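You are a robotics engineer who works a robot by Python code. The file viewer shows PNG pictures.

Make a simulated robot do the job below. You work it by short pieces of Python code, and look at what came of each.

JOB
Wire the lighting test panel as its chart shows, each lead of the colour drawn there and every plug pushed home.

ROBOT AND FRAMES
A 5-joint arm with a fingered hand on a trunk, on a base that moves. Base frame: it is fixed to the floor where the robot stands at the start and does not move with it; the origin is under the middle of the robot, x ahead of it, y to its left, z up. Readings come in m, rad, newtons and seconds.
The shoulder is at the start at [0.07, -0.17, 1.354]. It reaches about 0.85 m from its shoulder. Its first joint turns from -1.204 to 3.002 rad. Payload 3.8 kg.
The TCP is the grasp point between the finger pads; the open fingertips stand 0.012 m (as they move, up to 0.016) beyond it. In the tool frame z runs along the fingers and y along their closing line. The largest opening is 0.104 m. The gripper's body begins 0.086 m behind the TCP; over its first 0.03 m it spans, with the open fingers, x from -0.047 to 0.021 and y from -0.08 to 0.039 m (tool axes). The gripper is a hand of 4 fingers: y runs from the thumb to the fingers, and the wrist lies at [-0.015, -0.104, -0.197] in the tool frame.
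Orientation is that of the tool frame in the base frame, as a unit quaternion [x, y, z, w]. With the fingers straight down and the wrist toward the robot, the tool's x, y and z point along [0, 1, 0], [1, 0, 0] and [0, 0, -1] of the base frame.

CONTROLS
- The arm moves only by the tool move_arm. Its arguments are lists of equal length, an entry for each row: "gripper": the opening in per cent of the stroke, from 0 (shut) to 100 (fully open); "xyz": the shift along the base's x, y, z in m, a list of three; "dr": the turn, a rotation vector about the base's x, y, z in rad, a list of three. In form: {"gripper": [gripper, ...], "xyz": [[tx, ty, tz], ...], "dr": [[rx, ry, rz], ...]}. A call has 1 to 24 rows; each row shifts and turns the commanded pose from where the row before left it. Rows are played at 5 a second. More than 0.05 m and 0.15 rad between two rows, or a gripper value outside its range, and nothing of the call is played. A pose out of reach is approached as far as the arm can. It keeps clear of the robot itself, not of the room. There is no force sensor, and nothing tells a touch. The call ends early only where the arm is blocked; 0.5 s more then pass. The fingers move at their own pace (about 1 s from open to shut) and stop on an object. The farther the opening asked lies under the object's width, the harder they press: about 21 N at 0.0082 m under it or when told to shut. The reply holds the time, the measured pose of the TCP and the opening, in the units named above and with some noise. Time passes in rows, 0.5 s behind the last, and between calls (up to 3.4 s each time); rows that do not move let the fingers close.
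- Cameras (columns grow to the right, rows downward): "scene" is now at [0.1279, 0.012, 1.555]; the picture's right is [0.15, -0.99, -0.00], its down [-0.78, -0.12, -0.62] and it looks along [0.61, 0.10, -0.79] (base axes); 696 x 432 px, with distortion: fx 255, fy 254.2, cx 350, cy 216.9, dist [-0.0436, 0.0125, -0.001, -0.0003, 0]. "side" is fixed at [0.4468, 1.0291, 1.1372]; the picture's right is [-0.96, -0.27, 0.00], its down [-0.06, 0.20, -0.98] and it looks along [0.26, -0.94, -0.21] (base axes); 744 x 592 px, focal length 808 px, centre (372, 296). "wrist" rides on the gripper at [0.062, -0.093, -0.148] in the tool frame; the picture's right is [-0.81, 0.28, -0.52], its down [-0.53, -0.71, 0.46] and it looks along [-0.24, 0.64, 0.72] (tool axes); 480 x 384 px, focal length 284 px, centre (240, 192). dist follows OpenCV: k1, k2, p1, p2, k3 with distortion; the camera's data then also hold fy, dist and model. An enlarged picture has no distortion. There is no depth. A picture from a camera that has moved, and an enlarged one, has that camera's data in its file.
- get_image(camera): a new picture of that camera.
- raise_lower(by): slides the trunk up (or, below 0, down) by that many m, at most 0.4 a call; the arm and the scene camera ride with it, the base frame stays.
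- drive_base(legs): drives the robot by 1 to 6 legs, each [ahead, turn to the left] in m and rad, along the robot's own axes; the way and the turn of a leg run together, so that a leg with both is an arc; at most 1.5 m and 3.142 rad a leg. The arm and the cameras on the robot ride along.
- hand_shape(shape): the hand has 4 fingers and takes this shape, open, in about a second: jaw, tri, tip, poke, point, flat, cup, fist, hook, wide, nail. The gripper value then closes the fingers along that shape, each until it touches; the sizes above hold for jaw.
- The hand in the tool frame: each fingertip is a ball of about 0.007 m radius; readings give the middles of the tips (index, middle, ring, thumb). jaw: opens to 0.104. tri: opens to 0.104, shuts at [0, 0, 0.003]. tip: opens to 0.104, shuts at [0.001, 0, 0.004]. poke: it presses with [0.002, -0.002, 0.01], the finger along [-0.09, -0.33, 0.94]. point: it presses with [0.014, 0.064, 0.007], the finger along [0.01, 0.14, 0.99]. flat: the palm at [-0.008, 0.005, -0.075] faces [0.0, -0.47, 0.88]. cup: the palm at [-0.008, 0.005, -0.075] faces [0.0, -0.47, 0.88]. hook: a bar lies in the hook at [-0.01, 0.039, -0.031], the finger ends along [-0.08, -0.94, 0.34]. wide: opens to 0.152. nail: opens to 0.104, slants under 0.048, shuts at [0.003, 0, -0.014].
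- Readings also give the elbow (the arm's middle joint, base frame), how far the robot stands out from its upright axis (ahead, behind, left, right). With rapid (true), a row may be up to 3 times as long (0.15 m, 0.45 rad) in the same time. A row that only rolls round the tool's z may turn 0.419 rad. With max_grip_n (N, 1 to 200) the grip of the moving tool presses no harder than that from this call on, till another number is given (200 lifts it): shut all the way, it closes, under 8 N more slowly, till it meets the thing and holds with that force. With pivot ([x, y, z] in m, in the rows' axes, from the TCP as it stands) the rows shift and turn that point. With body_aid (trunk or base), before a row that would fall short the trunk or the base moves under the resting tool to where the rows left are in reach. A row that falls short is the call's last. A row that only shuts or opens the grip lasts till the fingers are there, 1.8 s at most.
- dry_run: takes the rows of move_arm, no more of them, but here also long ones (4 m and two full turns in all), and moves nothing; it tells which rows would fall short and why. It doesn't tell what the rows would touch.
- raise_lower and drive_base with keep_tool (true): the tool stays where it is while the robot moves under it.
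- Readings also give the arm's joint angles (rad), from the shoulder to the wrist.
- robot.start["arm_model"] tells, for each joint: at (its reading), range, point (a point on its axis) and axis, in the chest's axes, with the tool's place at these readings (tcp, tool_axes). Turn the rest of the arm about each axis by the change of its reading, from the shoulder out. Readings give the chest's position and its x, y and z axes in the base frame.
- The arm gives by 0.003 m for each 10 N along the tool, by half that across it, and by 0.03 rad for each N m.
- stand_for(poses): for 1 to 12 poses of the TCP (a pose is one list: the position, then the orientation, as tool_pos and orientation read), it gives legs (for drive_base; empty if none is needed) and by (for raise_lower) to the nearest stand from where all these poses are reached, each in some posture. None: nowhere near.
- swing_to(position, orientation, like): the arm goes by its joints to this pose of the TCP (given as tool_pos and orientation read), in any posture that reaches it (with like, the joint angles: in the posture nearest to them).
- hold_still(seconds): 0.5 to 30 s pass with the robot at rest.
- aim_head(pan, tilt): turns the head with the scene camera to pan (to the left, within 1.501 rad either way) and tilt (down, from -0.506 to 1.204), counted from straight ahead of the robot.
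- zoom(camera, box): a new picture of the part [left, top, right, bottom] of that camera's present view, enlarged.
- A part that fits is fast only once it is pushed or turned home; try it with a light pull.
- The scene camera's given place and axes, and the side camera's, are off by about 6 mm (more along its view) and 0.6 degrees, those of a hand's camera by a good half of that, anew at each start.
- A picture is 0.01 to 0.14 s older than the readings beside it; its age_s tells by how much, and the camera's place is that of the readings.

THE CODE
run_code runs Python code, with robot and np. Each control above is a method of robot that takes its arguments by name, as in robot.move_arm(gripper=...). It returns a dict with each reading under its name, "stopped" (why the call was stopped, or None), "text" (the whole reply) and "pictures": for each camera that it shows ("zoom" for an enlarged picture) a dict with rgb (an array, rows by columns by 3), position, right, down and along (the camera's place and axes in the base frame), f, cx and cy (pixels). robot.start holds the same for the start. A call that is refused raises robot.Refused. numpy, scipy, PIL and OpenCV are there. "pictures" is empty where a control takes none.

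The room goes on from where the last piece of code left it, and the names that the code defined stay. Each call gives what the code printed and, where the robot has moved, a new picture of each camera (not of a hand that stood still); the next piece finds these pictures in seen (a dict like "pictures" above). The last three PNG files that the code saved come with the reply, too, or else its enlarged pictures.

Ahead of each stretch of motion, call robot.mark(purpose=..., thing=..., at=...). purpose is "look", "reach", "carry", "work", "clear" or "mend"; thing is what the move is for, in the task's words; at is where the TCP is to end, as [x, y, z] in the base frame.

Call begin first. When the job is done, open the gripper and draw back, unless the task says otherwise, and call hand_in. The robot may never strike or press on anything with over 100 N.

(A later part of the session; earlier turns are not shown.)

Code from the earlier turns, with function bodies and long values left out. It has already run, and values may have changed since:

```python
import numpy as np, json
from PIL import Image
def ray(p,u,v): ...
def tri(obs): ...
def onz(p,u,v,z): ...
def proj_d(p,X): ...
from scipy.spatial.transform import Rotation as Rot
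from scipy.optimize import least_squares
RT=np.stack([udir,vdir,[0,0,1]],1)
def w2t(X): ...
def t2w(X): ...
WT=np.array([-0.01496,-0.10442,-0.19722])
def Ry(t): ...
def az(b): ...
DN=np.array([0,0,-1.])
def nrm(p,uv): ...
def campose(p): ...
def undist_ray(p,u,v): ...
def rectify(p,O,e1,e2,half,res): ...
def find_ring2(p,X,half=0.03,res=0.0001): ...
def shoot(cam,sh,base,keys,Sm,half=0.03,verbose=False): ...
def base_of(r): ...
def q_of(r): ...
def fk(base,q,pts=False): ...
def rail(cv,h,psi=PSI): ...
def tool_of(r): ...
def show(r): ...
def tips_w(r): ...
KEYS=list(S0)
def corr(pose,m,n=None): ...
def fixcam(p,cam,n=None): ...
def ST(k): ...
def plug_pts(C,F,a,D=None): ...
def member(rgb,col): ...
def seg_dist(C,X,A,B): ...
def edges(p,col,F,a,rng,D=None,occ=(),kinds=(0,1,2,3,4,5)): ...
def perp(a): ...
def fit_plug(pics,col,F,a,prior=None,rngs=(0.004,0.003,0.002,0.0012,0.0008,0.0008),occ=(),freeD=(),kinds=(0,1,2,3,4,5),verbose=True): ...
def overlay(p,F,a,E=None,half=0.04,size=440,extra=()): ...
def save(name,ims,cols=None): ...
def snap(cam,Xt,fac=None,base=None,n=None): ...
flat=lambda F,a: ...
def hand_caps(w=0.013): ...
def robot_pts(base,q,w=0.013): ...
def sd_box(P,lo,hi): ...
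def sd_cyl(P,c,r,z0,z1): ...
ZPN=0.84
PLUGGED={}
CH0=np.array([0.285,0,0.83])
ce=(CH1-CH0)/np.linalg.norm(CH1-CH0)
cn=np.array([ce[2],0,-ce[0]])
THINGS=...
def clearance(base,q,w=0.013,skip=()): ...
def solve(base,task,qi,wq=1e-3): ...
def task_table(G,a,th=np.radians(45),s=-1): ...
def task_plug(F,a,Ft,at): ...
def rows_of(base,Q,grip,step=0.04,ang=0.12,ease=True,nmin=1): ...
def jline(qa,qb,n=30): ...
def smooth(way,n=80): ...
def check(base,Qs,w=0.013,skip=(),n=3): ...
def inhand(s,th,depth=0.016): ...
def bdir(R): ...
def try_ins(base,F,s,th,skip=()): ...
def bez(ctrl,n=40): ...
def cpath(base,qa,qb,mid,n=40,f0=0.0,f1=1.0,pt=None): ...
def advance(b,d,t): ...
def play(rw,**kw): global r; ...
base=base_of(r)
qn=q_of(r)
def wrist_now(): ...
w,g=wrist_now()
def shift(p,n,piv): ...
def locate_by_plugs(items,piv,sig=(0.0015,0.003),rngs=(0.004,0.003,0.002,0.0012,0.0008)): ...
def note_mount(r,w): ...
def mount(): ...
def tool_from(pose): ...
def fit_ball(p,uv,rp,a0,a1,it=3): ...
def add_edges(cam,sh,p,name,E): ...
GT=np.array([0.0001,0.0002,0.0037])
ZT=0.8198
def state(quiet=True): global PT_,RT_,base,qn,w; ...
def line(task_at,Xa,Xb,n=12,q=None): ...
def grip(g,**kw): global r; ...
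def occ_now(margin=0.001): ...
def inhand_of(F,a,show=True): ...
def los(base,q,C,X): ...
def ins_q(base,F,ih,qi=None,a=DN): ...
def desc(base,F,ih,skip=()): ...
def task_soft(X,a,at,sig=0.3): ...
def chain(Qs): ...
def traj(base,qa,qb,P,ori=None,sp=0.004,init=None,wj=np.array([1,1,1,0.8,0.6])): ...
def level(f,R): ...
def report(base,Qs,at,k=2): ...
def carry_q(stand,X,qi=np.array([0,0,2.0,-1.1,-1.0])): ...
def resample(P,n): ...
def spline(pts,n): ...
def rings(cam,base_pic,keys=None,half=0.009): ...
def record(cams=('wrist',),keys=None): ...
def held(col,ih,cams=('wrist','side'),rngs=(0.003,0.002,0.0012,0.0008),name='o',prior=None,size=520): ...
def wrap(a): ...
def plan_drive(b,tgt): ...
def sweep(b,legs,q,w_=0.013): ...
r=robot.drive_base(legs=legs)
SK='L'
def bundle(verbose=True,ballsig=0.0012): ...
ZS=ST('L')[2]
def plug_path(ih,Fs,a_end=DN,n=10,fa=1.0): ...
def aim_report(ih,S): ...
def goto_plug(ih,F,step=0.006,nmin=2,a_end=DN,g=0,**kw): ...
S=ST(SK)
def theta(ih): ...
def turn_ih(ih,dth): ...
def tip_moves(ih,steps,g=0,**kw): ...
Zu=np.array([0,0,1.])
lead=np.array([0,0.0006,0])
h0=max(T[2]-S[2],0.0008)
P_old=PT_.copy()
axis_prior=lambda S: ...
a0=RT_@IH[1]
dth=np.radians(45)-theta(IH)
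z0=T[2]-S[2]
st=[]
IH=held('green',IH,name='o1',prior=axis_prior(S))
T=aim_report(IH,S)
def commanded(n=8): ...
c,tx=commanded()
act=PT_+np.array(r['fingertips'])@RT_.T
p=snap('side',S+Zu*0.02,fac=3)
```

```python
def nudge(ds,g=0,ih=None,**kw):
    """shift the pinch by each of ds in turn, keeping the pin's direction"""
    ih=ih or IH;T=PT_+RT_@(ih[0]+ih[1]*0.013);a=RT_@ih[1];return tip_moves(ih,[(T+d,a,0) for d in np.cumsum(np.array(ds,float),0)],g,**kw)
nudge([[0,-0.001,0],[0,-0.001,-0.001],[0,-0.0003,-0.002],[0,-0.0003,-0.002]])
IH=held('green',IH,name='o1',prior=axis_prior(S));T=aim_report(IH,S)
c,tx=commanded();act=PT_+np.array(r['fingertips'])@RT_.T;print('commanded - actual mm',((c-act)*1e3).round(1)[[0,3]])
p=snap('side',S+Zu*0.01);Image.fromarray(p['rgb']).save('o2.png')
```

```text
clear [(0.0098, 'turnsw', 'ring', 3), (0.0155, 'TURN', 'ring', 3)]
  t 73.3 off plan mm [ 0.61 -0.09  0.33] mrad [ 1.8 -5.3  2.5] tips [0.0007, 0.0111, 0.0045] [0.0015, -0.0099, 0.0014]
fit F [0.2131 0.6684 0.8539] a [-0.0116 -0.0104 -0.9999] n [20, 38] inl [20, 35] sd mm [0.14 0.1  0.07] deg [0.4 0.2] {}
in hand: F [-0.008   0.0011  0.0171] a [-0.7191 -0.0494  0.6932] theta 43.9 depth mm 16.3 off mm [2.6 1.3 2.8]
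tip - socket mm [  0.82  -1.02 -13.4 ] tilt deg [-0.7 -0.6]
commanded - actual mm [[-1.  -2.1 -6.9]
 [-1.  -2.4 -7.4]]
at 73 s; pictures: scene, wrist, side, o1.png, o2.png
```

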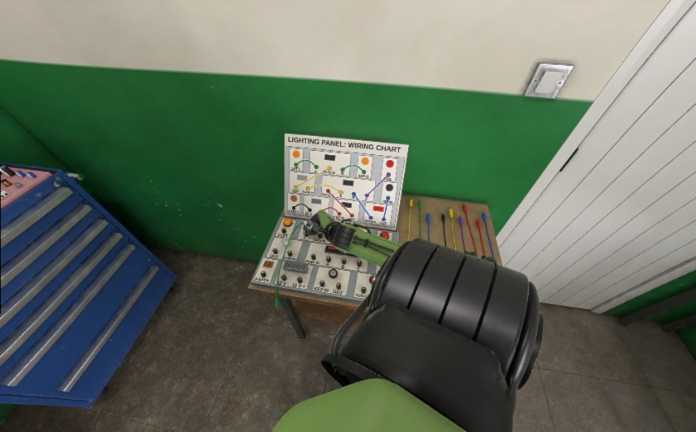

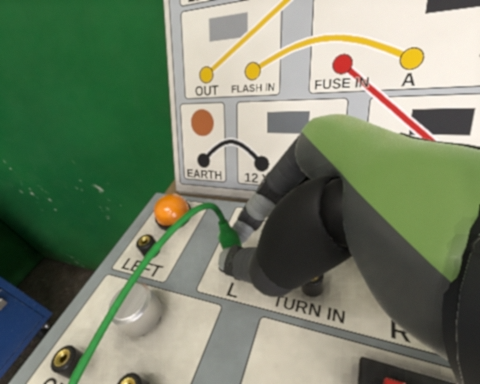

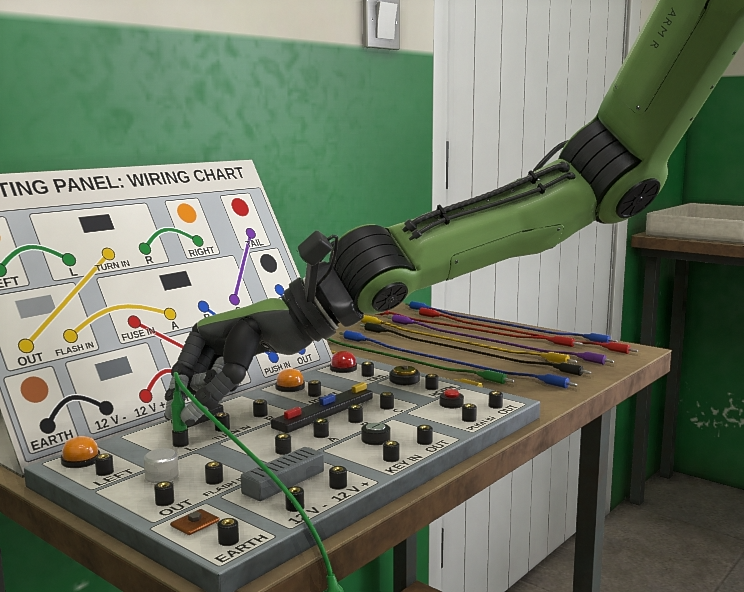

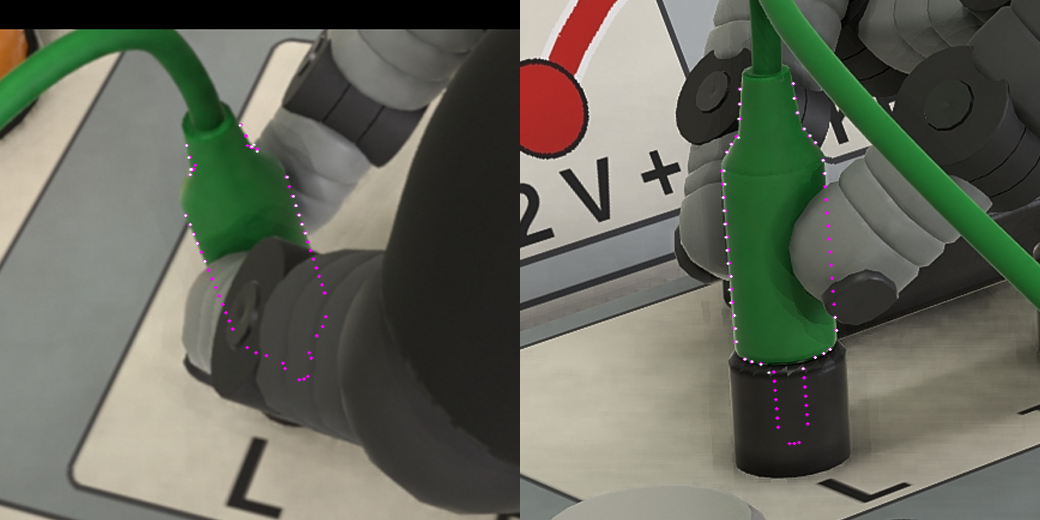

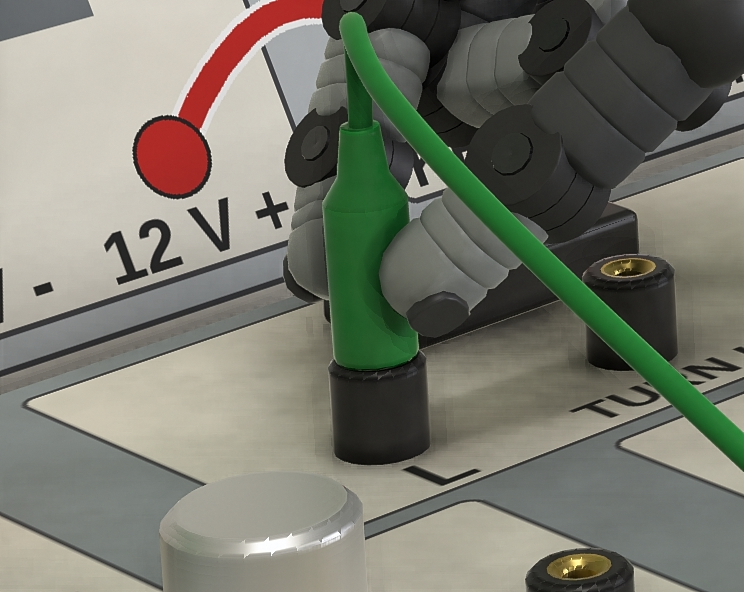

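```python
def seat(S,col,name=None,pic=None):
    """height of a plug's front face over its socket, from the side camera, taking it as on the socket's axis"""
    p=pic or snap('side',S+Zu*0.015)
    pr=lambda F,a:np.concatenate([((F+a*0.008-S)[:2])/0.00003,a[:2]/0.03])
    F,a,E=fit_plug([p],col,S+Zu*0.0005,DN,prior=pr,rngs=(0.002,0.0012,0.0008,0.0008),kinds=(0,1,2,4),verbose=False)
    print('  seat gap mm',round((F[2]-S[2])*1e3,2),'tilt',np.degrees(a[:2]).round(1),'n',len(E[0]));return overlay(p,F,a,None,size=400,half=0.032)
def spring():
    c,tx=commanded(4);d=(c-PT_-np.array(r['fingertips'])@RT_.T)[[0,3]].mean(0);print('  spring mm',(d*1e3).round(1));return d
robot.mark(purpose='work',thing='green plug in L',at=t2w(S+Zu*0.02).round(3).tolist())
ims=[seat(S,'green')]
nudge([[0,0,-0.002]]);spring();ims.append(seat(S,'green'))
nudge([[0.0003,0.001,0.004],[0.0003,0.001,0.004],[0,0.0005,0.004]]);spring();ims.append(seat(S,'green'))
save('o',ims)
```

```text
seat gap mm 0.09 tilt [-0.2 -0.3] n 35
  clear [(0.0083, 'turnsw', 'ring', 0), (0.0138, 'TURN', 'ring', 0)]
  t 73.6 off plan mm [-0.19  0.35  1.82] mrad [-0.1 -0.2  0.8] tips [0.0007, 0.0111, 0.0045] [0.0028, -0.0098, 0.002]
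  spring mm [-0.8 -3.  -9. ]
  seat gap mm 0.11 tilt [-0.3  0.2] n 36
  clear [(0.0141, 'turnsw', 'ring', 0), (0.0196, 'TURN', 'ring', 0)]
  t 74.7 off plan mm [-1.1  -1.34 -9.68] mrad [-9.4  6.7 -3.3] tips [0.0009, 0.0099, 0.0046] [0.0, -0.0112, 0.0023]
  spring mm [ 0.7 -1.5  1.2]
  seat gap mm 0.0 tilt [-0.4  0.2] n 35
at 75 s; pictures: scene, wrist, side, o.png
```

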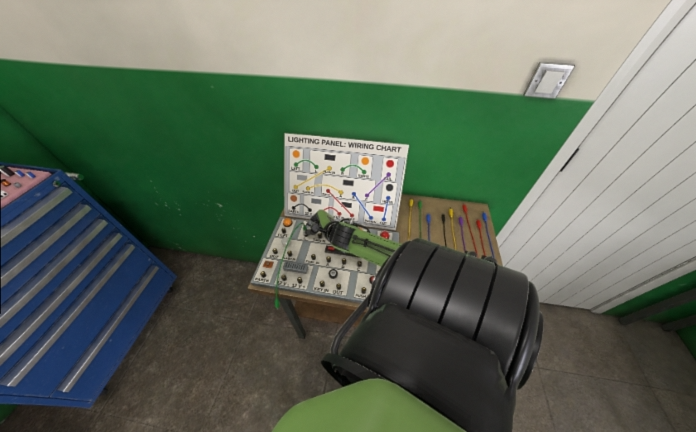

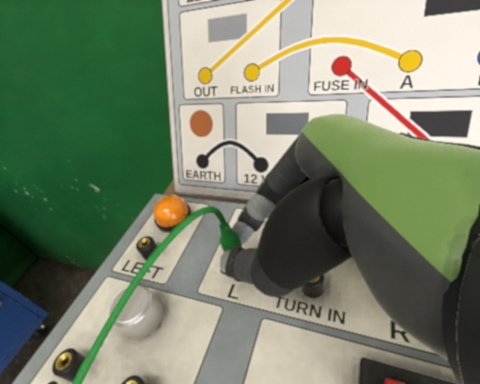

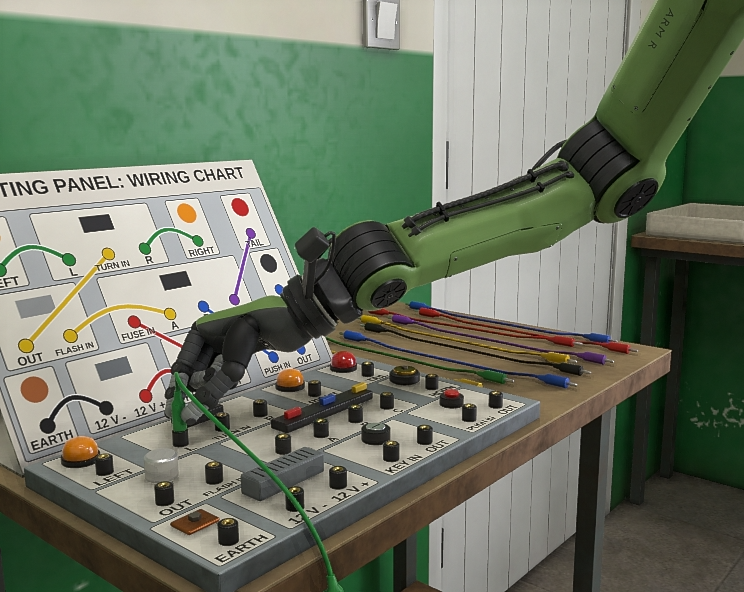

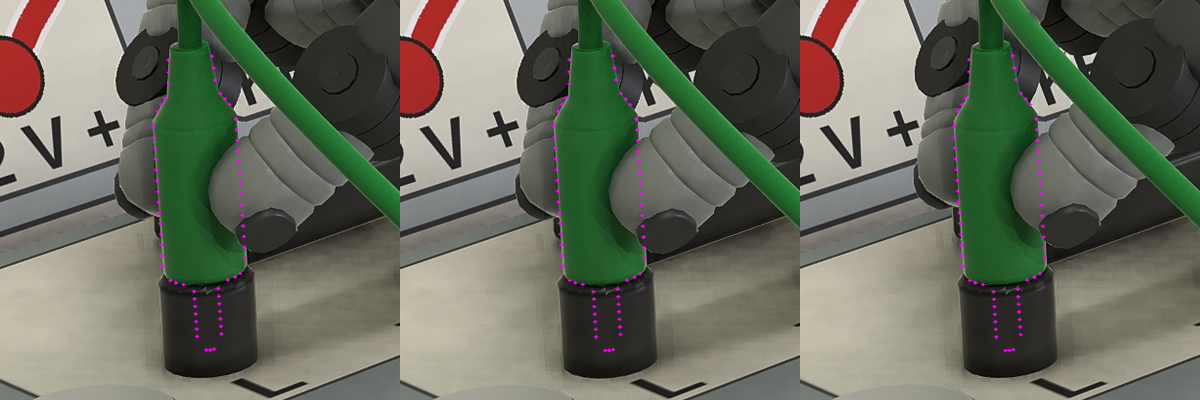

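```python
nudge([[0,0,0.002]]);spring();ims=[seat(S,'green')]
robot.mark(purpose='clear',thing='green plug in L',at=t2w(S+[-0.02,-0.06,0.08]).round(3).tolist())
grip(26);state();spring()
def keep_ori(X,R0_): return lambda p,R:np.concatenate([(p+R@GT-X)/0.0002,Rot.from_matrix(R@R0_.T).as_rotvec()/0.05])
G0=PT_+RT_@GT;R0_=RT_.copy();Q=[qn]
for X in bez([G0,G0+[0,-0.025,0.012],G0+[-0.02,-0.05,0.06]],8)[1:]: Q.append(solve(base,keep_ori(X,R0_),Q[-1]))
PLUGGED['L']='green'
rw,Qs=rows_of(base,Q,26,step=0.025);print(len(Qs),check(base,Qs,0.027));play(rw);state(False);spring()
ims.append(seat(S,'green'));save('o',ims)
X2=np.array([-0.012,0.712,0.80])
pA=snap('scene',X2);pB=snap('side',X2,fac=4);Image.fromarray(pA['rgb']).save('o1.png');Image.fromarray(pB['rgb']).save('o2.png');print(proj_d(pA,X2),proj_d(pB,X2))
```

```text
clear [(0.0147, 'turnsw', 'ring', 0), (0.0203, 'TURN', 'ring', 0)]
  t 75.1 off plan mm [ 2.11  0.52 -1.89] mrad [-0.8  0.8  0.4] tips [0.0009, 0.0099, 0.0046] [-0.0011, -0.0114, 0.0027]
  spring mm [-1.4 -2.1  3.3]
  seat gap mm 0.12 tilt [-0.4 -0.3] n 32
  spring mm [-0.3 -1.7  0.2]
6 [(0.0054, 'L', 'index', 0), (0.0158, 'turnsw', 'ring', 0), (0.0214, 'TURN', 'ring', 0)]
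t 78.0 base [-0.3848  0.3678  1.1687  1.3531] q [-0.475   0.9938  1.8681 -0.6456  2.1963] pinch [0.1909 0.614  0.9347] w 0.0276 tips [0.0001, 0.0211, 0.0043] [-0.0001, -0.022, 0.0029]
  spring mm [ 0.8  0.3 -0.2]
  seat gap mm 0.45 tilt [ 1.8 -0.5] n 45
[352.4072 213.5216] [371.8587 575.6004]
at 78 s; pictures: scene, wrist, side, o.png, o1.png, o2.png
```

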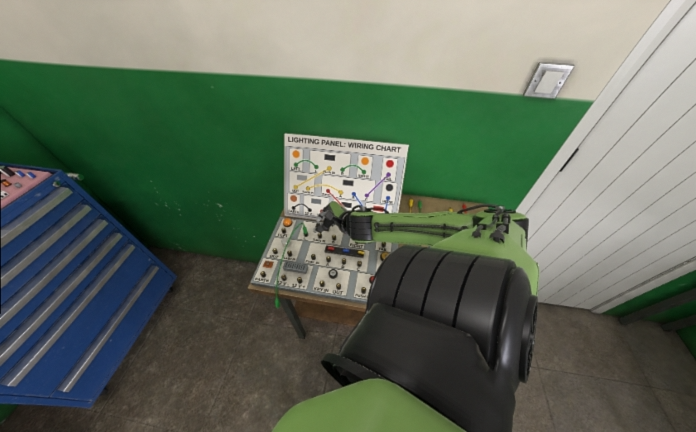

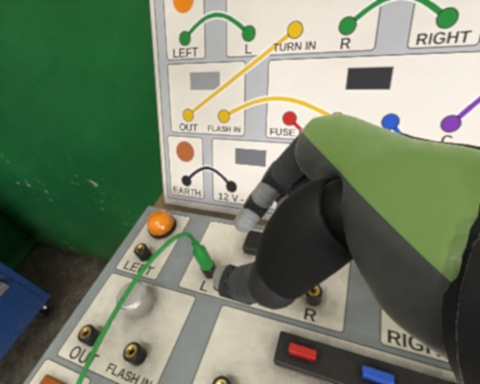

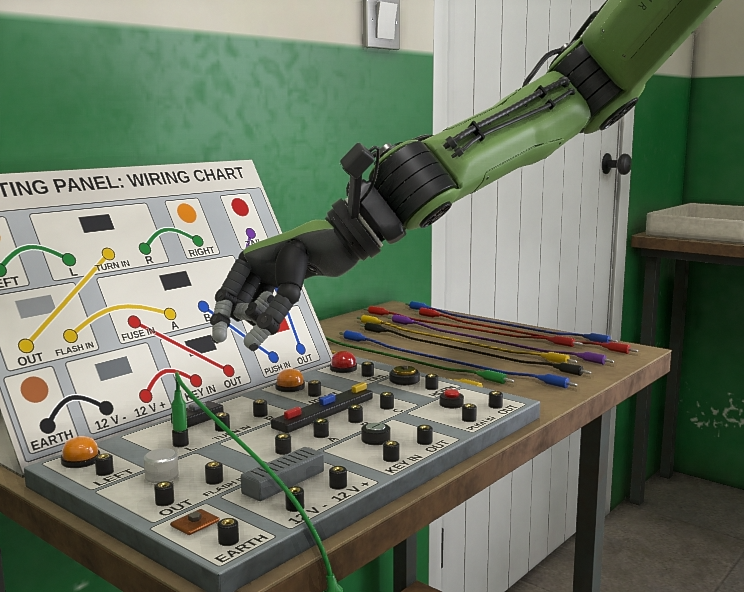

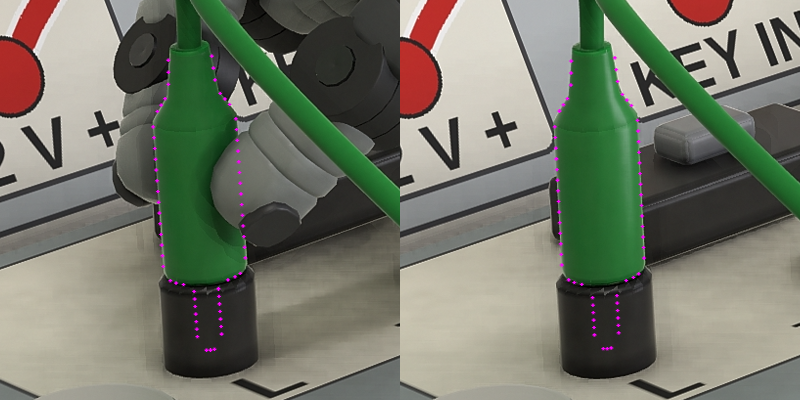

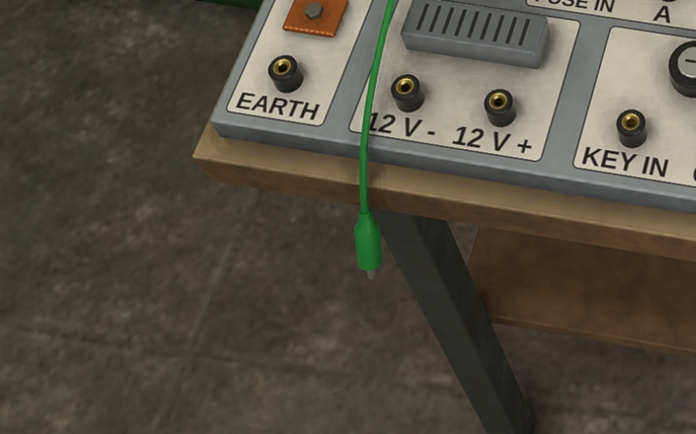

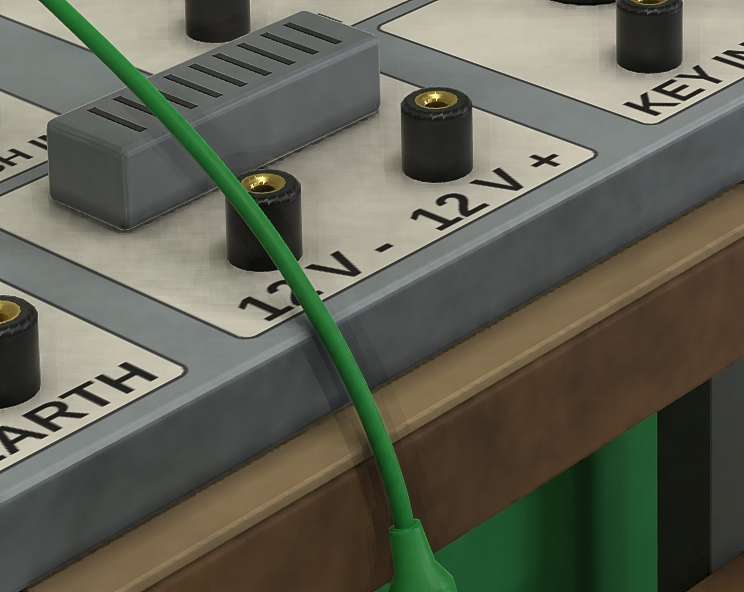

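```python
Xt,e=tri([(pA,364,212),(pB,405,525)]);print(Xt,e)
a2=np.array([-0.2,0,-1]);a2/=np.linalg.norm(a2)
F2,a2,E=fit_plug([pA,pB],'green',Xt+a2*0.038,a2,rngs=(0.005,0.004,0.003,0.002,0.0012,0.0008))
save('o',[overlay(pA,F2,a2,E[0]),overlay(pB,F2,a2,E[1])])
# table's front edge, top and bottom
for nm,ua,ub in (('top',(420,200),(560,338)),):
    pass
for z in (0.8198,): print([onz(pA,u,v,z).round(4) for u,v in ((193,156),(420,196),(690,240))],[onz(pB,u,v,z).round(4) for u,v in ((140,578),(742,237))])
d=ray(pB,742,361);t=(-0.004-pB['position'][0])/d[0];print('slab bottom',pB['position']+t*d)
```

```text
[-0.0128  0.7038  0.8068] [np.float64(5.8627110481052285e-05), np.float64(5.862711048087277e-05)]
fit F [-0.0248  0.7043  0.7703] a [-0.3265  0.0244 -0.9449] n [42, 8] inl [42, 8] sd mm [0.1  0.11 0.27] deg [0.3 0.2] {}
[array([-0.0033,  0.7983,  0.8198]), array([-0.0045,  0.6736,  0.8198]), array([-0.0042,  0.5314,  0.8198])] [array([-0.0036,  0.7607,  0.8198]), array([-0.0068,  0.5931,  0.8198])]
slab bottom [-0.004   0.5893  0.7885]
at 78 s; pictures: o.png
```

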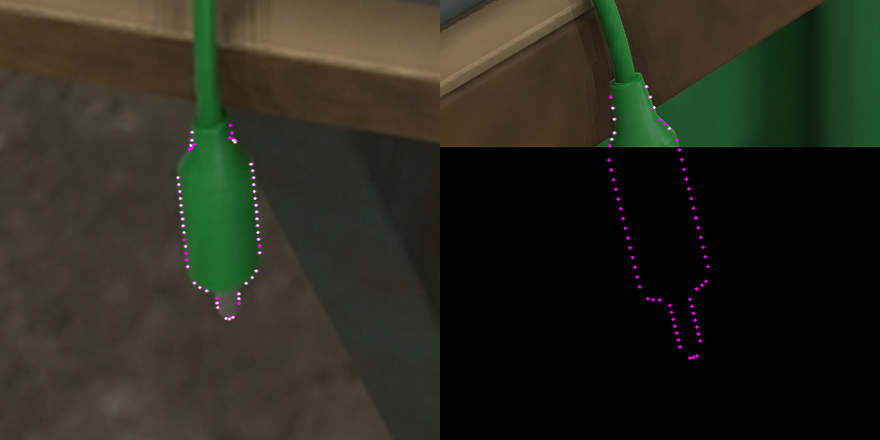

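```python
def hand_caps(w=0.013):
    f=(w-0.013)/0.091
    def mix(a,b): return np.array(a)*(1-f)+np.array(b)*f
    it=mix([.0005,.0125,.0045],[.001,.058,.003]);idp=mix([.003,.022,-.008],[.003,.052,-.011]);ip=mix([.006,.031,-.032],[.006,.043,-.034]);im=np.array([.012,.028,-.078])
    tt=mix([0,-.014,.0028],[0,-.06,.002]);ti=mix([0,-.025,-.013],[0,-.056,-.017]);tm=mix([0,-.032,-.045],[0,-.046,-.048]);tc=np.array([0,-.035,-.094])
    A=np.array
    return [('index',it,idp,.0072),('index',idp,ip,.009),('index',ip,im,.010),('thumb',tt,ti,.0088),('thumb',ti,tm,.011),('thumb',tm,tc,.017),
     ('mid',A([-.01,-.004,-.05]),A([-.01,.003,-.036]),.008),('mid',A([-.01,.003,-.036]),A([-.011,.032,-.03]),.009),('mid',A([-.011,.032,-.03]),A([-.011,.032,-.08]),.009),
     ('ring',A([-.026,-.007,-.057]),A([-.026,.001,-.043]),.008),('ring',A([-.026,.001,-.043]),A([-.03,.029,-.038]),.009),('ring',A([-.03,.029,-.038]),A([-.034,.028,-.08]),.009),
     ('palm',A([-.033,.022,-.084]),A([-.028,-.05,-.12]),.015),('palm',A([.009,.022,-.084]),A([0,-.05,-.12]),.015),
     ('wrist',A([-.015,-.068,-.148]),WT,.042),('cam',A([.064,-.1,-.155]),A([.066,-.108,-.165]),.022),('cam',A([.064,-.1,-.155]),A([.01,-.08,-.15]),.008)]
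_cl=clearance
def clearance(base,q,w=0.013,skip=()):
    P,Rr,Nm=robot_pts(base,q,w);D={}
    D['table']=sd_box(P,[-0.0055,-0.005,0.788],[0.51,0.80,ZT]);D['panel']=sd_box(P,[0.008,0.35,ZT],[0.285,0.79,ZPN]);D['wall']=0.512-P[:,0]
    D['leg']=sd_box(P,[0.06,0.72,0],[0.11,0.78,0.79])
    Q=np.stack([(P-CH0)@ce,P[:,1],(P-CH0)@cn],1);D['chart']=sd_box(Q,[0,0.352,0],[0.305,0.795,0.012])
    for k,(c,r_,z) in THINGS.items(): D[k]=sd_cyl(P,np.array(c),r_,ZPN,z)
    D['battery']=sd_box(P,[0.06,0.625,ZPN],[0.085,0.71,0.858]);D['fuses']=sd_box(P,[0.15,0.455,ZPN],[0.172,0.59,0.858]);D['turnsw']=sd_box(P,[0.236,0.595,ZPN],[0.26,0.647,0.858])
    for k in KEYS:
        if k in skip: continue
        D[k]=sd_cyl(P,ST(k),0.0075,ZPN,ZS+(0.04 if k in PLUGGED else 0))
    o=[]
    for k,d in D.items():
        d=d-Rr;i=int(np.argmin(d));o.append((round(float(d[i]),4),k,Nm[i]))
    return sorted(o)
for b in (base,np.array([-0.385,0.368,np.radians(55),base[3]]),np.array([-0.40,0.43,np.radians(50),base[3]])):
  for t_ in (38,42,46):
    ih=inhand(1,np.radians(t_));q=ins_q(b,F2,ih,a=a2)
    if q is None: print('no');continue
    p_,R_=fk(b,q);print(b,t_,q.round(2),'y',R_[:,1].round(2),clearance(b,q,0.026)[:2],'|',desc(b,ST('LEFT'),ih,('LEFT',)))
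```

```text
[-0.3848  0.3678  1.1687  1.3531] 38 [-0.23  0.05  1.68 -0.54 -0.71] y [-0.16  0.98  0.08] [(0.0029, 'table', 'thumb'), (0.0205, 'panel', 'ring')] | b7 q[ 0.1  0.4  1.4 -0.5 -0.7] (0.0127, 'lampL', 'thumb') see-22/15
[-0.3848  0.3678  1.1687  1.3531] 42 [-0.21  0.05  1.69 -0.63 -0.64] y [-0.11  0.99  0.06] [(0.0038, 'table', 'thumb'), (0.0155, 'panel', 'ring')] | b4 q[ 0.1  0.4  1.4 -0.6 -0.6] (0.0131, 'lampL', 'index') see-31/17
[-0.3848  0.3678  1.1687  1.3531] 46 [-0.18  0.06  1.7  -0.72 -0.55] y [-0.04  1.    0.04] [(0.0049, 'table', 'thumb'), (0.0102, 'panel', 'ring')] | b-0 q[ 0.2  0.4  1.4 -0.7 -0.6] (0.0123, 'lampL', 'index') see-35/18
[-0.385   0.368   0.9599  1.3531] 38 [-0.13 -0.17  1.58 -0.57 -1.  ] y [-0.1   0.99  0.06] [(0.004, 'table', 'thumb'), (0.0189, 'panel', 'ring')] | b5 q[ 0.3  0.1  1.3 -0.5 -1. ] (0.0131, 'lampL', 'thumb') see-27/15
[-0.385   0.368   0.9599  1.3531] 42 [-0.11 -0.16  1.59 -0.66 -0.93] y [-0.07  1.    0.05] [(0.0046, 'table', 'thumb'), (0.0143, 'panel', 'ring')] | b3 q[ 0.3  0.1  1.3 -0.6 -0.9] (0.0129, 'lampL', 'index') see-36/17
[-0.385   0.368   0.9599  1.3531] 46 [-0.08 -0.15  1.59 -0.73 -0.85] y [-0.02  1.    0.03] [(0.0054, 'table', 'thumb'), (0.0095, 'panel', 'ring')] | b0 q[ 0.3  0.1  1.3 -0.6 -0.9] (0.0125, 'lampL', 'index') see-39/18
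[-0.4     0.43    0.8727  1.3531] 38 [-0.21 -0.16  1.67 -0.61 -1.01] y [-0.02  1.    0.03] [(0.0056, 'table', 'thumb'), (0.0165, 'panel', 'ring')] | b1 q[ 0.2  0.1  1.3 -0.5 -1. ] (0.0125, 'lampL', 'index') see-24/17
[-0.4     0.43    0.8727  1.3531] 42 [-0.19 -0.15  1.68 -0.69 -0.94] y [0.02 1.   0.02] [(0.0063, 'table', 'thumb'), (0.0118, 'panel', 'ring')] | b-1 q[ 0.3  0.1  1.3 -0.6 -0.9] (0.012, 'lampL', 'index') see-33/18
[-0.4     0.43    0.8727  1.3531] 46 [-0.16 -0.14  1.68 -0.77 -0.86] y [0.06 1.   0.  ] [(0.0063, 'table', 'index'), (0.0071, 'panel', 'ring')] | b-4 q[ 0.3  0.1  1.3 -0.7 -0.9] (0.0115, 'lampL', 'index') see-38/18
at 78 s; pictures: none, as the robot has not moved
```

```python
GT=np.array([0.0003,0.0002,0.0037])
TH2=np.radians(44);IHn=inhand(1,TH2,0.0165)
qg=ins_q(base,F2,IHn,a=a2);p_,R_=fk(base,qg);b2=R_[:,2]-a2*(R_[:,2]@a2);b2/=np.linalg.norm(b2)
qp=ins_q(base,F2-0.035*b2,IHn,qi=qg,a=a2);pe=fk(base,qp);pe=pe[0]+pe[1]@GT;G0=PT_+RT_@GT
P=spline([G0,[0.1,0.60,0.955],[-0.02,0.63,0.92],[-0.07,0.685,0.84],pe],16)
Q=traj(base,qn,qp,P,None,sp=0.006)
rw,Qs=rows_of(base,Q,(26,28),step=0.04,ang=0.135);print(len(Qs),check(base,Qs,0.028));report(base,Qs,IHn[1],3)
robot.mark(purpose='reach',thing='green lead, second plug',at=t2w(F2-a2*0.0165).round(3).tolist())
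if check(base,Qs,0.028)[0][0]>0.012:
    play(rw);state(False);print('plan',pe)
    ps=[snap('wrist',F2,base=w),snap('side',F2,fac=5),snap('scene',F2)]
    F2b,a2b,E=fit_plug(ps,'green',F2,a2,occ=occ_now(0.001));save('o',[overlay(p,F2b,a2b,e) for p,e in zip(ps,E)])
```

```text
22 [(0.0357, 'table', 'thumb', 21), (0.0475, 'panel', 'ring', 21), (0.0537, 'L', 'index', 0)]
[0.191 0.611 0.937] a [-0.06  1.   -0.02] y [ 1.    0.06 -0.02] [-0.48  0.99  1.87 -0.65  2.2 ]
[0.167 0.606 0.946] a [-0.2   0.95 -0.23] y [0.97 0.23 0.12] [-0.5   1.02  1.99 -0.79  1.93]
[0.116 0.599 0.957] a [-0.36  0.79 -0.49] y [0.83 0.51 0.21] [-0.52  0.99  2.18 -0.95  1.51]
[0.045 0.605 0.952] a [-0.49  0.64 -0.59] y [0.65 0.72 0.24] [-0.52  0.77  2.3  -0.97  1.04]
[-0.022  0.63   0.922] a [-0.56  0.58 -0.59] y [0.54 0.8  0.27] [-0.49  0.39  2.27 -0.88  0.56]
[-0.063  0.666  0.873] a [-0.57  0.45 -0.68] y [0.39 0.88 0.26] [-0.41  0.09  2.1  -0.79  0.09]
[-0.066  0.693  0.824] a [-0.48  0.2  -0.85] y [0.1  0.98 0.18] [-0.3  -0.01  1.89 -0.72 -0.37]
[-0.054  0.7    0.801] a [-0.33  0.02 -0.94] y [-0.12  0.99  0.07] [-0.25 -0.01  1.78 -0.69 -0.68]
t 82.8 base [-0.3859  0.3689  1.168   1.3534] q [-0.2479 -0.0078  1.773  -0.6879 -0.6753] pinch [-0.0514  0.7017  0.7961] w 0.0283 tips [0.0001, 0.0211, 0.0043] [0.0001, -0.0232, 0.0032]
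plan [-0.0524  0.7008  0.7972]
fit F [-0.0264  0.7028  0.772 ] a [-0.3936 -0.0151 -0.9192] n [6, 8, 8] inl [6, 8, 7] sd mm [0.39 0.35 0.46] deg [1.  0.6] {}
at 83 s; pictures: scene, wrist, side, o.png
```

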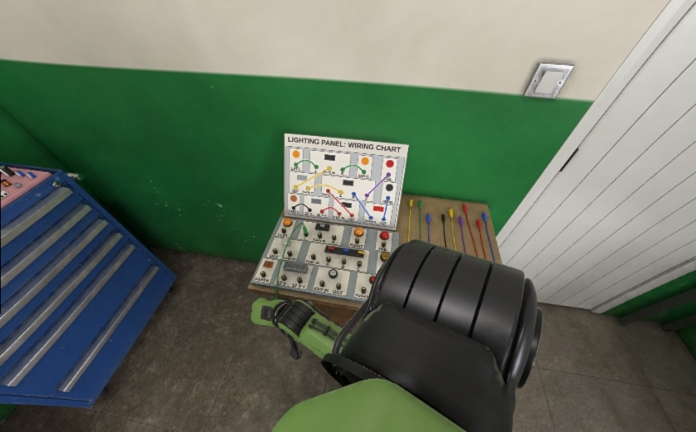

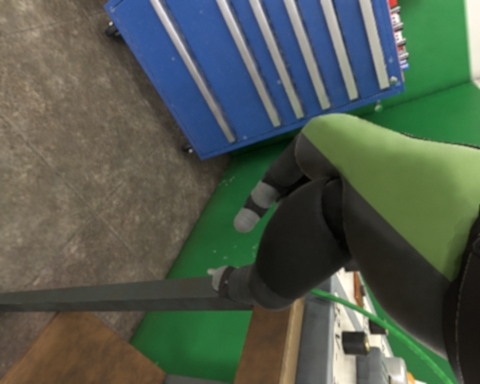

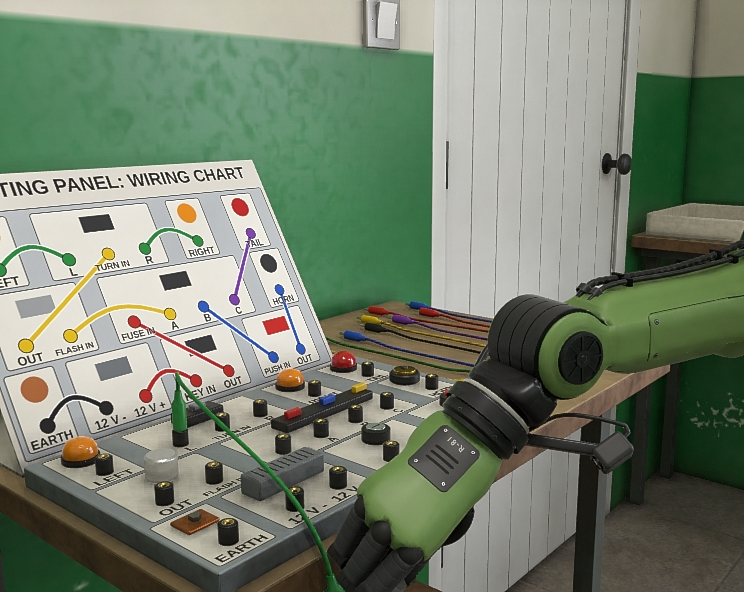

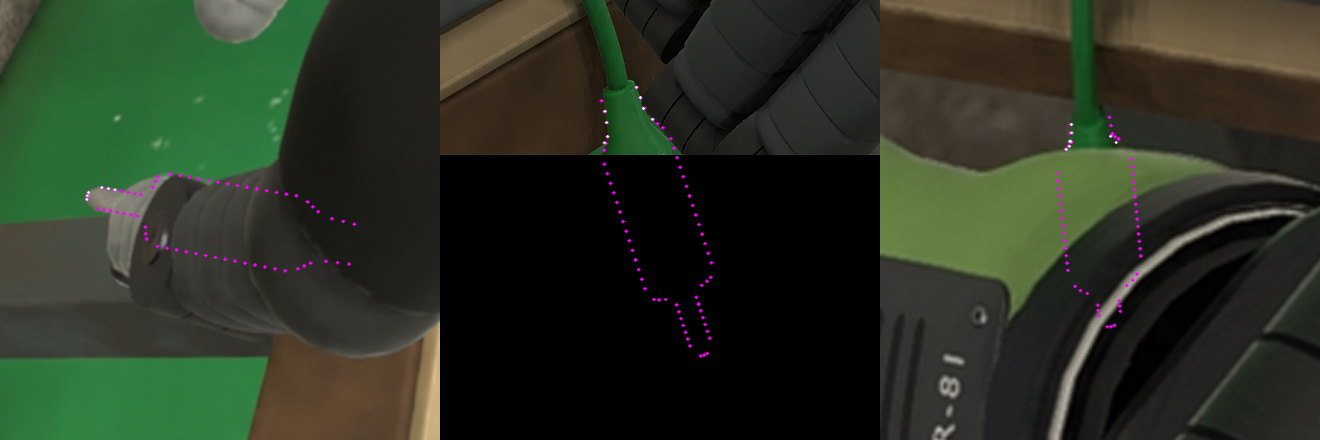

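```python
F2,a2,E=fit_plug([pA,pB,ps[0],ps[1]],'green',(F2+F2b)/2,(a2+a2b)/2,rngs=(0.0012,0.0008),occ=[o for o in occ_now(0.0005) if False],kinds=(0,1,2,4,5),verbose=True) if False else (F2,a2,None)
E1=[edges(pA,'green',F2,a2,0.0008),edges(pB,'green',F2,a2,0.0008),edges(ps[0],'green',F2b,a2b,0.0008,occ=occ_now(0.001))];PP=[pA,pB,ps[0]]
def res(x):
    a=np.array([x[3],x[4],-1]);a/=np.linalg.norm(a);o=[]
    for p,Ee in zip(PP,E1):
        uv=proj_d(p,plug_pts(p['position'],x[:3],a)[0][[e[0] for e in Ee]]);o+=[(uv[j]-e[1])@e[2]/e[3]/0.0003 for j,e in enumerate(Ee)]
    return np.array(o)
x=least_squares(res,[*F2,-0.35,0],loss='soft_l1',x_scale=[.001]*3+[.03]*2).x;F2=x[:3];a2=np.array([x[3],x[4],-1]);a2/=np.linalg.norm(a2);print(F2,a2,F2-a2*0.0165)
Q=plug_path(IHn,[F2],a2,n=8);rw,Qs=rows_of(base,Q,28,step=0.012,nmin=4);print(check(base,Qs,0.028));play(rw);state(False);print('err',(PT_+RT_@IHn[0]-F2)*1e3)
e=F2-(PT_+RT_@IHn[0])
ps=[snap('wrist',F2,base=w)];im1=overlay(ps[0],F2,a2)
grip(0);state(False)
robot.mark(purpose='carry',thing='green lead, second plug',at=t2w(ST('LEFT')+[0,0,0.02]).round(3).tolist())
Q=plug_path(IHn,[F2+[-0.008,0,0.05],F2+[0,0.01,0.12],np.array([0.03,0.725,0.905])],DN,n=12)
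rw,Qs=rows_of(base,Q,0,step=0.03,ang=0.1);print(check(base,Qs));play(rw);state(False)
IH=held('green',IHn,rngs=(0.004,0.003,0.002,0.0012,0.0008));save('o1',[im1])
```

```text
[-0.0248  0.7044  0.7701] [-0.3246  0.0267 -0.9455] [-0.0195  0.704   0.7857]
[(0.004, 'table', 'thumb', 5), (0.0126, 'panel', 'ring', 5), (0.0402, '12-', 'ring', 5)]
t 84.2 base [-0.385   0.3676  1.168   1.3548] q [-0.1952  0.0566  1.6948 -0.6703 -0.5918] pinch [-0.0193  0.7033  0.7876] w 0.0283 tips [0.0001, 0.0211, 0.0043] [0.0001, -0.0232, 0.0032]
err [ 0.1959 -0.582   1.8665]
t 85.9 base [-0.3851  0.3677  1.1679  1.3546] q [-0.1952  0.0568  1.6948 -0.6703 -0.5927] pinch [-0.0191  0.7033  0.7874] w 0.0078 tips [0.0007, 0.01, 0.005] [-0.0004, -0.0119, 0.0021]
[(0.0039, 'table', 'thumb', 0), (0.0123, 'panel', 'ring', 0), (0.0397, '12-', 'ring', 0)]
t 87.8 base [-0.3852  0.3688  1.169   1.3534] q [-0.1596  0.1475  2.0296 -0.8943 -0.8673] pinch [0.0293 0.7261 0.9205] w 0.0077 tips [0.0007, 0.01, 0.005] [-0.0004, -0.0119, 0.0021]
fit F [0.0298 0.7251 0.9049] a [ 0.0155 -0.0574 -0.9982] n [32, 29] inl [26, 29] sd mm [0.03 0.03 0.05] deg [0.1 0.2] {}
in hand: F [ 0.0113 -0.0009  0.0147] a [ 0.7175 -0.0593  0.6941] theta 44.0 depth mm 15.8 off mm [-0.1  1.   0.2]
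at 88 s; pictures: scene, wrist, side, o.png, o1.png
```

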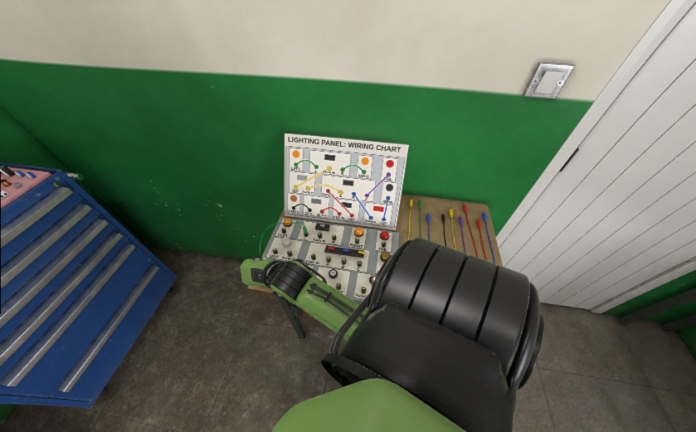

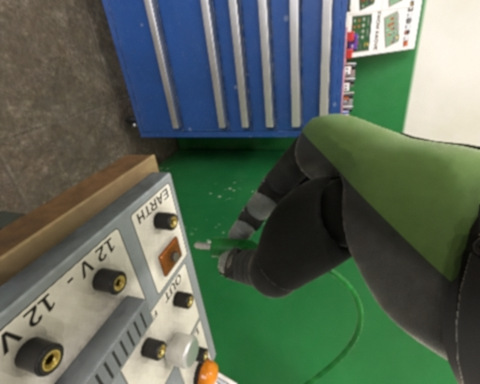

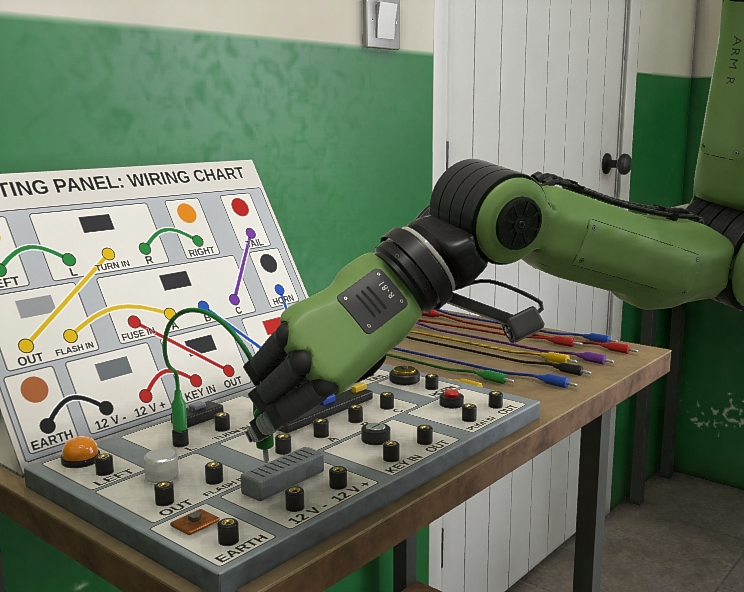

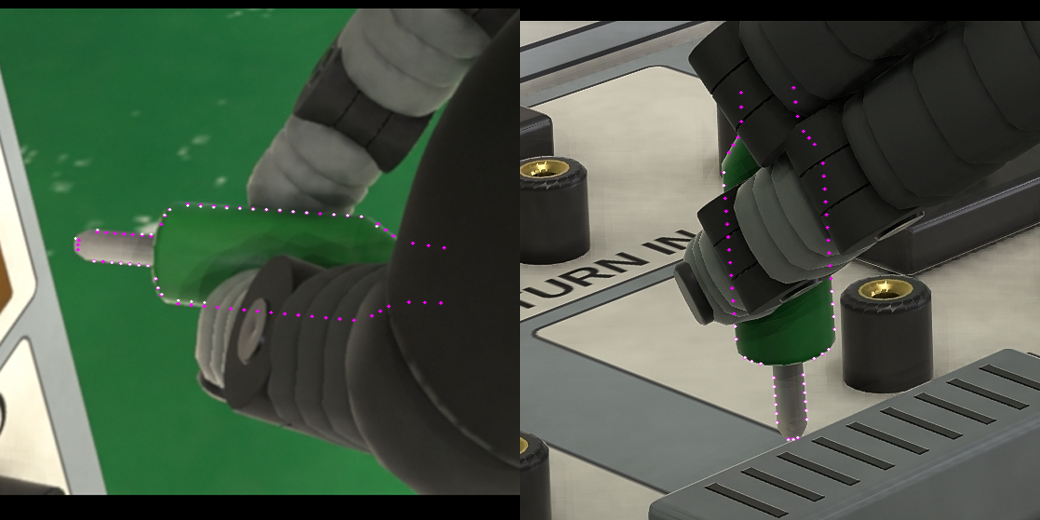

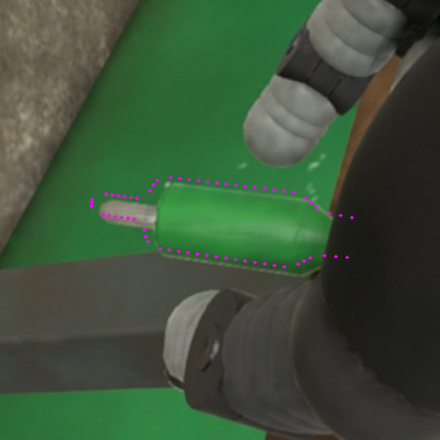

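```python
def enter(ih,col,S,cams=('wrist','side'),lead=np.zeros(3)):
    ih=held(col,ih,cams,name='o');T=aim_report(ih,S);a0=RT_@ih[1]
    if np.linalg.norm((T-S)[:2])>0.008 or not 0.0003<T[2]-S[2]<0.012: print('NOT ENTERED');return ih,False
    a1=a0+(DN-a0)*0.7;h0=min(T[2]-S[2],0.0025)
    ih=tip_moves(ih,[(S+lead+Zu*h0,a1,0),(S+lead+Zu*min(h0,0.0012),a1,0),(S+lead*0.7-Zu*0.0012,a1,0),(S+lead*0.5-Zu*0.004,a1,0)])
    ih=held(col,ih,cams,name='o1',rngs=(0.002,0.0012,0.0008));T=aim_report(ih,S)
    ok=np.linalg.norm((T-S)[:2])<0.0018 and T[2]-S[2]<-0.0018
    print('entered' if ok else 'NOT ENTERED');return ih,ok
SK='LEFT';S=ST(SK)
state();IH=held('green',IH)
Q=plug_path(IH,[S+[-0.09,-0.005,0.065],S+[-0.01,0,0.055],S+[0,0,0.018]],n=14,fa=0.6)
rw,Qs=rows_of(base,Q,0,step=0.025,ang=0.08);print(len(Qs),check(base,Qs,skip=(SK,)));play(rw);state(False)
IH,ok=enter(IH,'green',S)
```

```text
fit F [0.0297 0.7252 0.905 ] a [ 0.0135 -0.0552 -0.9984] n [28, 28] inl [26, 27] sd mm [0.05 0.04 0.05] deg [0.2 0.2] {}
in hand: F [ 0.0113 -0.0008  0.0147] a [ 0.7184 -0.0566  0.6933] theta 44.0 depth mm 15.7 off mm [-0.1  1.   0.2]
11 [(0.0216, 'lampL', 'index', 10), (0.0297, 'can', 'thumb', 10), (0.0369, 'L', 'thumb', 10)]
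t 90.2 base [-0.3849  0.3679  1.1693  1.354 ] q [ 0.1356  0.3985  1.4616 -0.6334 -0.5323] pinch [0.2114 0.7489 0.8866] w 0.0078 tips [0.0007, 0.01, 0.005] [-0.0004, -0.0119, 0.0021]
fit F [0.2122 0.7491 0.8711] a [ 0.0059 -0.006  -1.    ] n [29, 34] inl [19, 33] sd mm [0.05 0.03 0.05] deg [0.2 0.2] {}
in hand: F [ 0.0109 -0.0005  0.0151] a [ 0.7147 -0.0646  0.6964] theta 44.3 depth mm 15.7 off mm [-0.5  1.4  0.6]
tip - socket mm [ 0.17 -0.25  3.78] tilt deg [ 0.3 -0.3]
  clear [(0.0163, 'lampL', 'index', 3), (0.0226, 'can', 'thumb', 3)]
  t 91.5 off plan mm [ 0.33 -1.61  2.2 ] mrad [-1.6  1.3 -2.6] tips [0.0007, 0.01, 0.005] [-0.0004, -0.0119, 0.0021]
fit F [0.2132 0.7484 0.8649] a [ 0.0134  0.0093 -0.9999] n [33, 28] inl [29, 24] sd mm [0.04 0.03 0.07] deg [0.2 0.2] {}
in hand: F [0.0108 0.0001 0.0161] a [ 0.7059 -0.0522  0.7064] theta 45.0 depth mm 16.3 off mm [-0.9  1.9  1. ]
tip - socket mm [ 1.24 -0.81 -2.41] tilt deg [0.8 0.5]
entered
at 92 s; pictures: scene, wrist, side, o.png, o1.png
```

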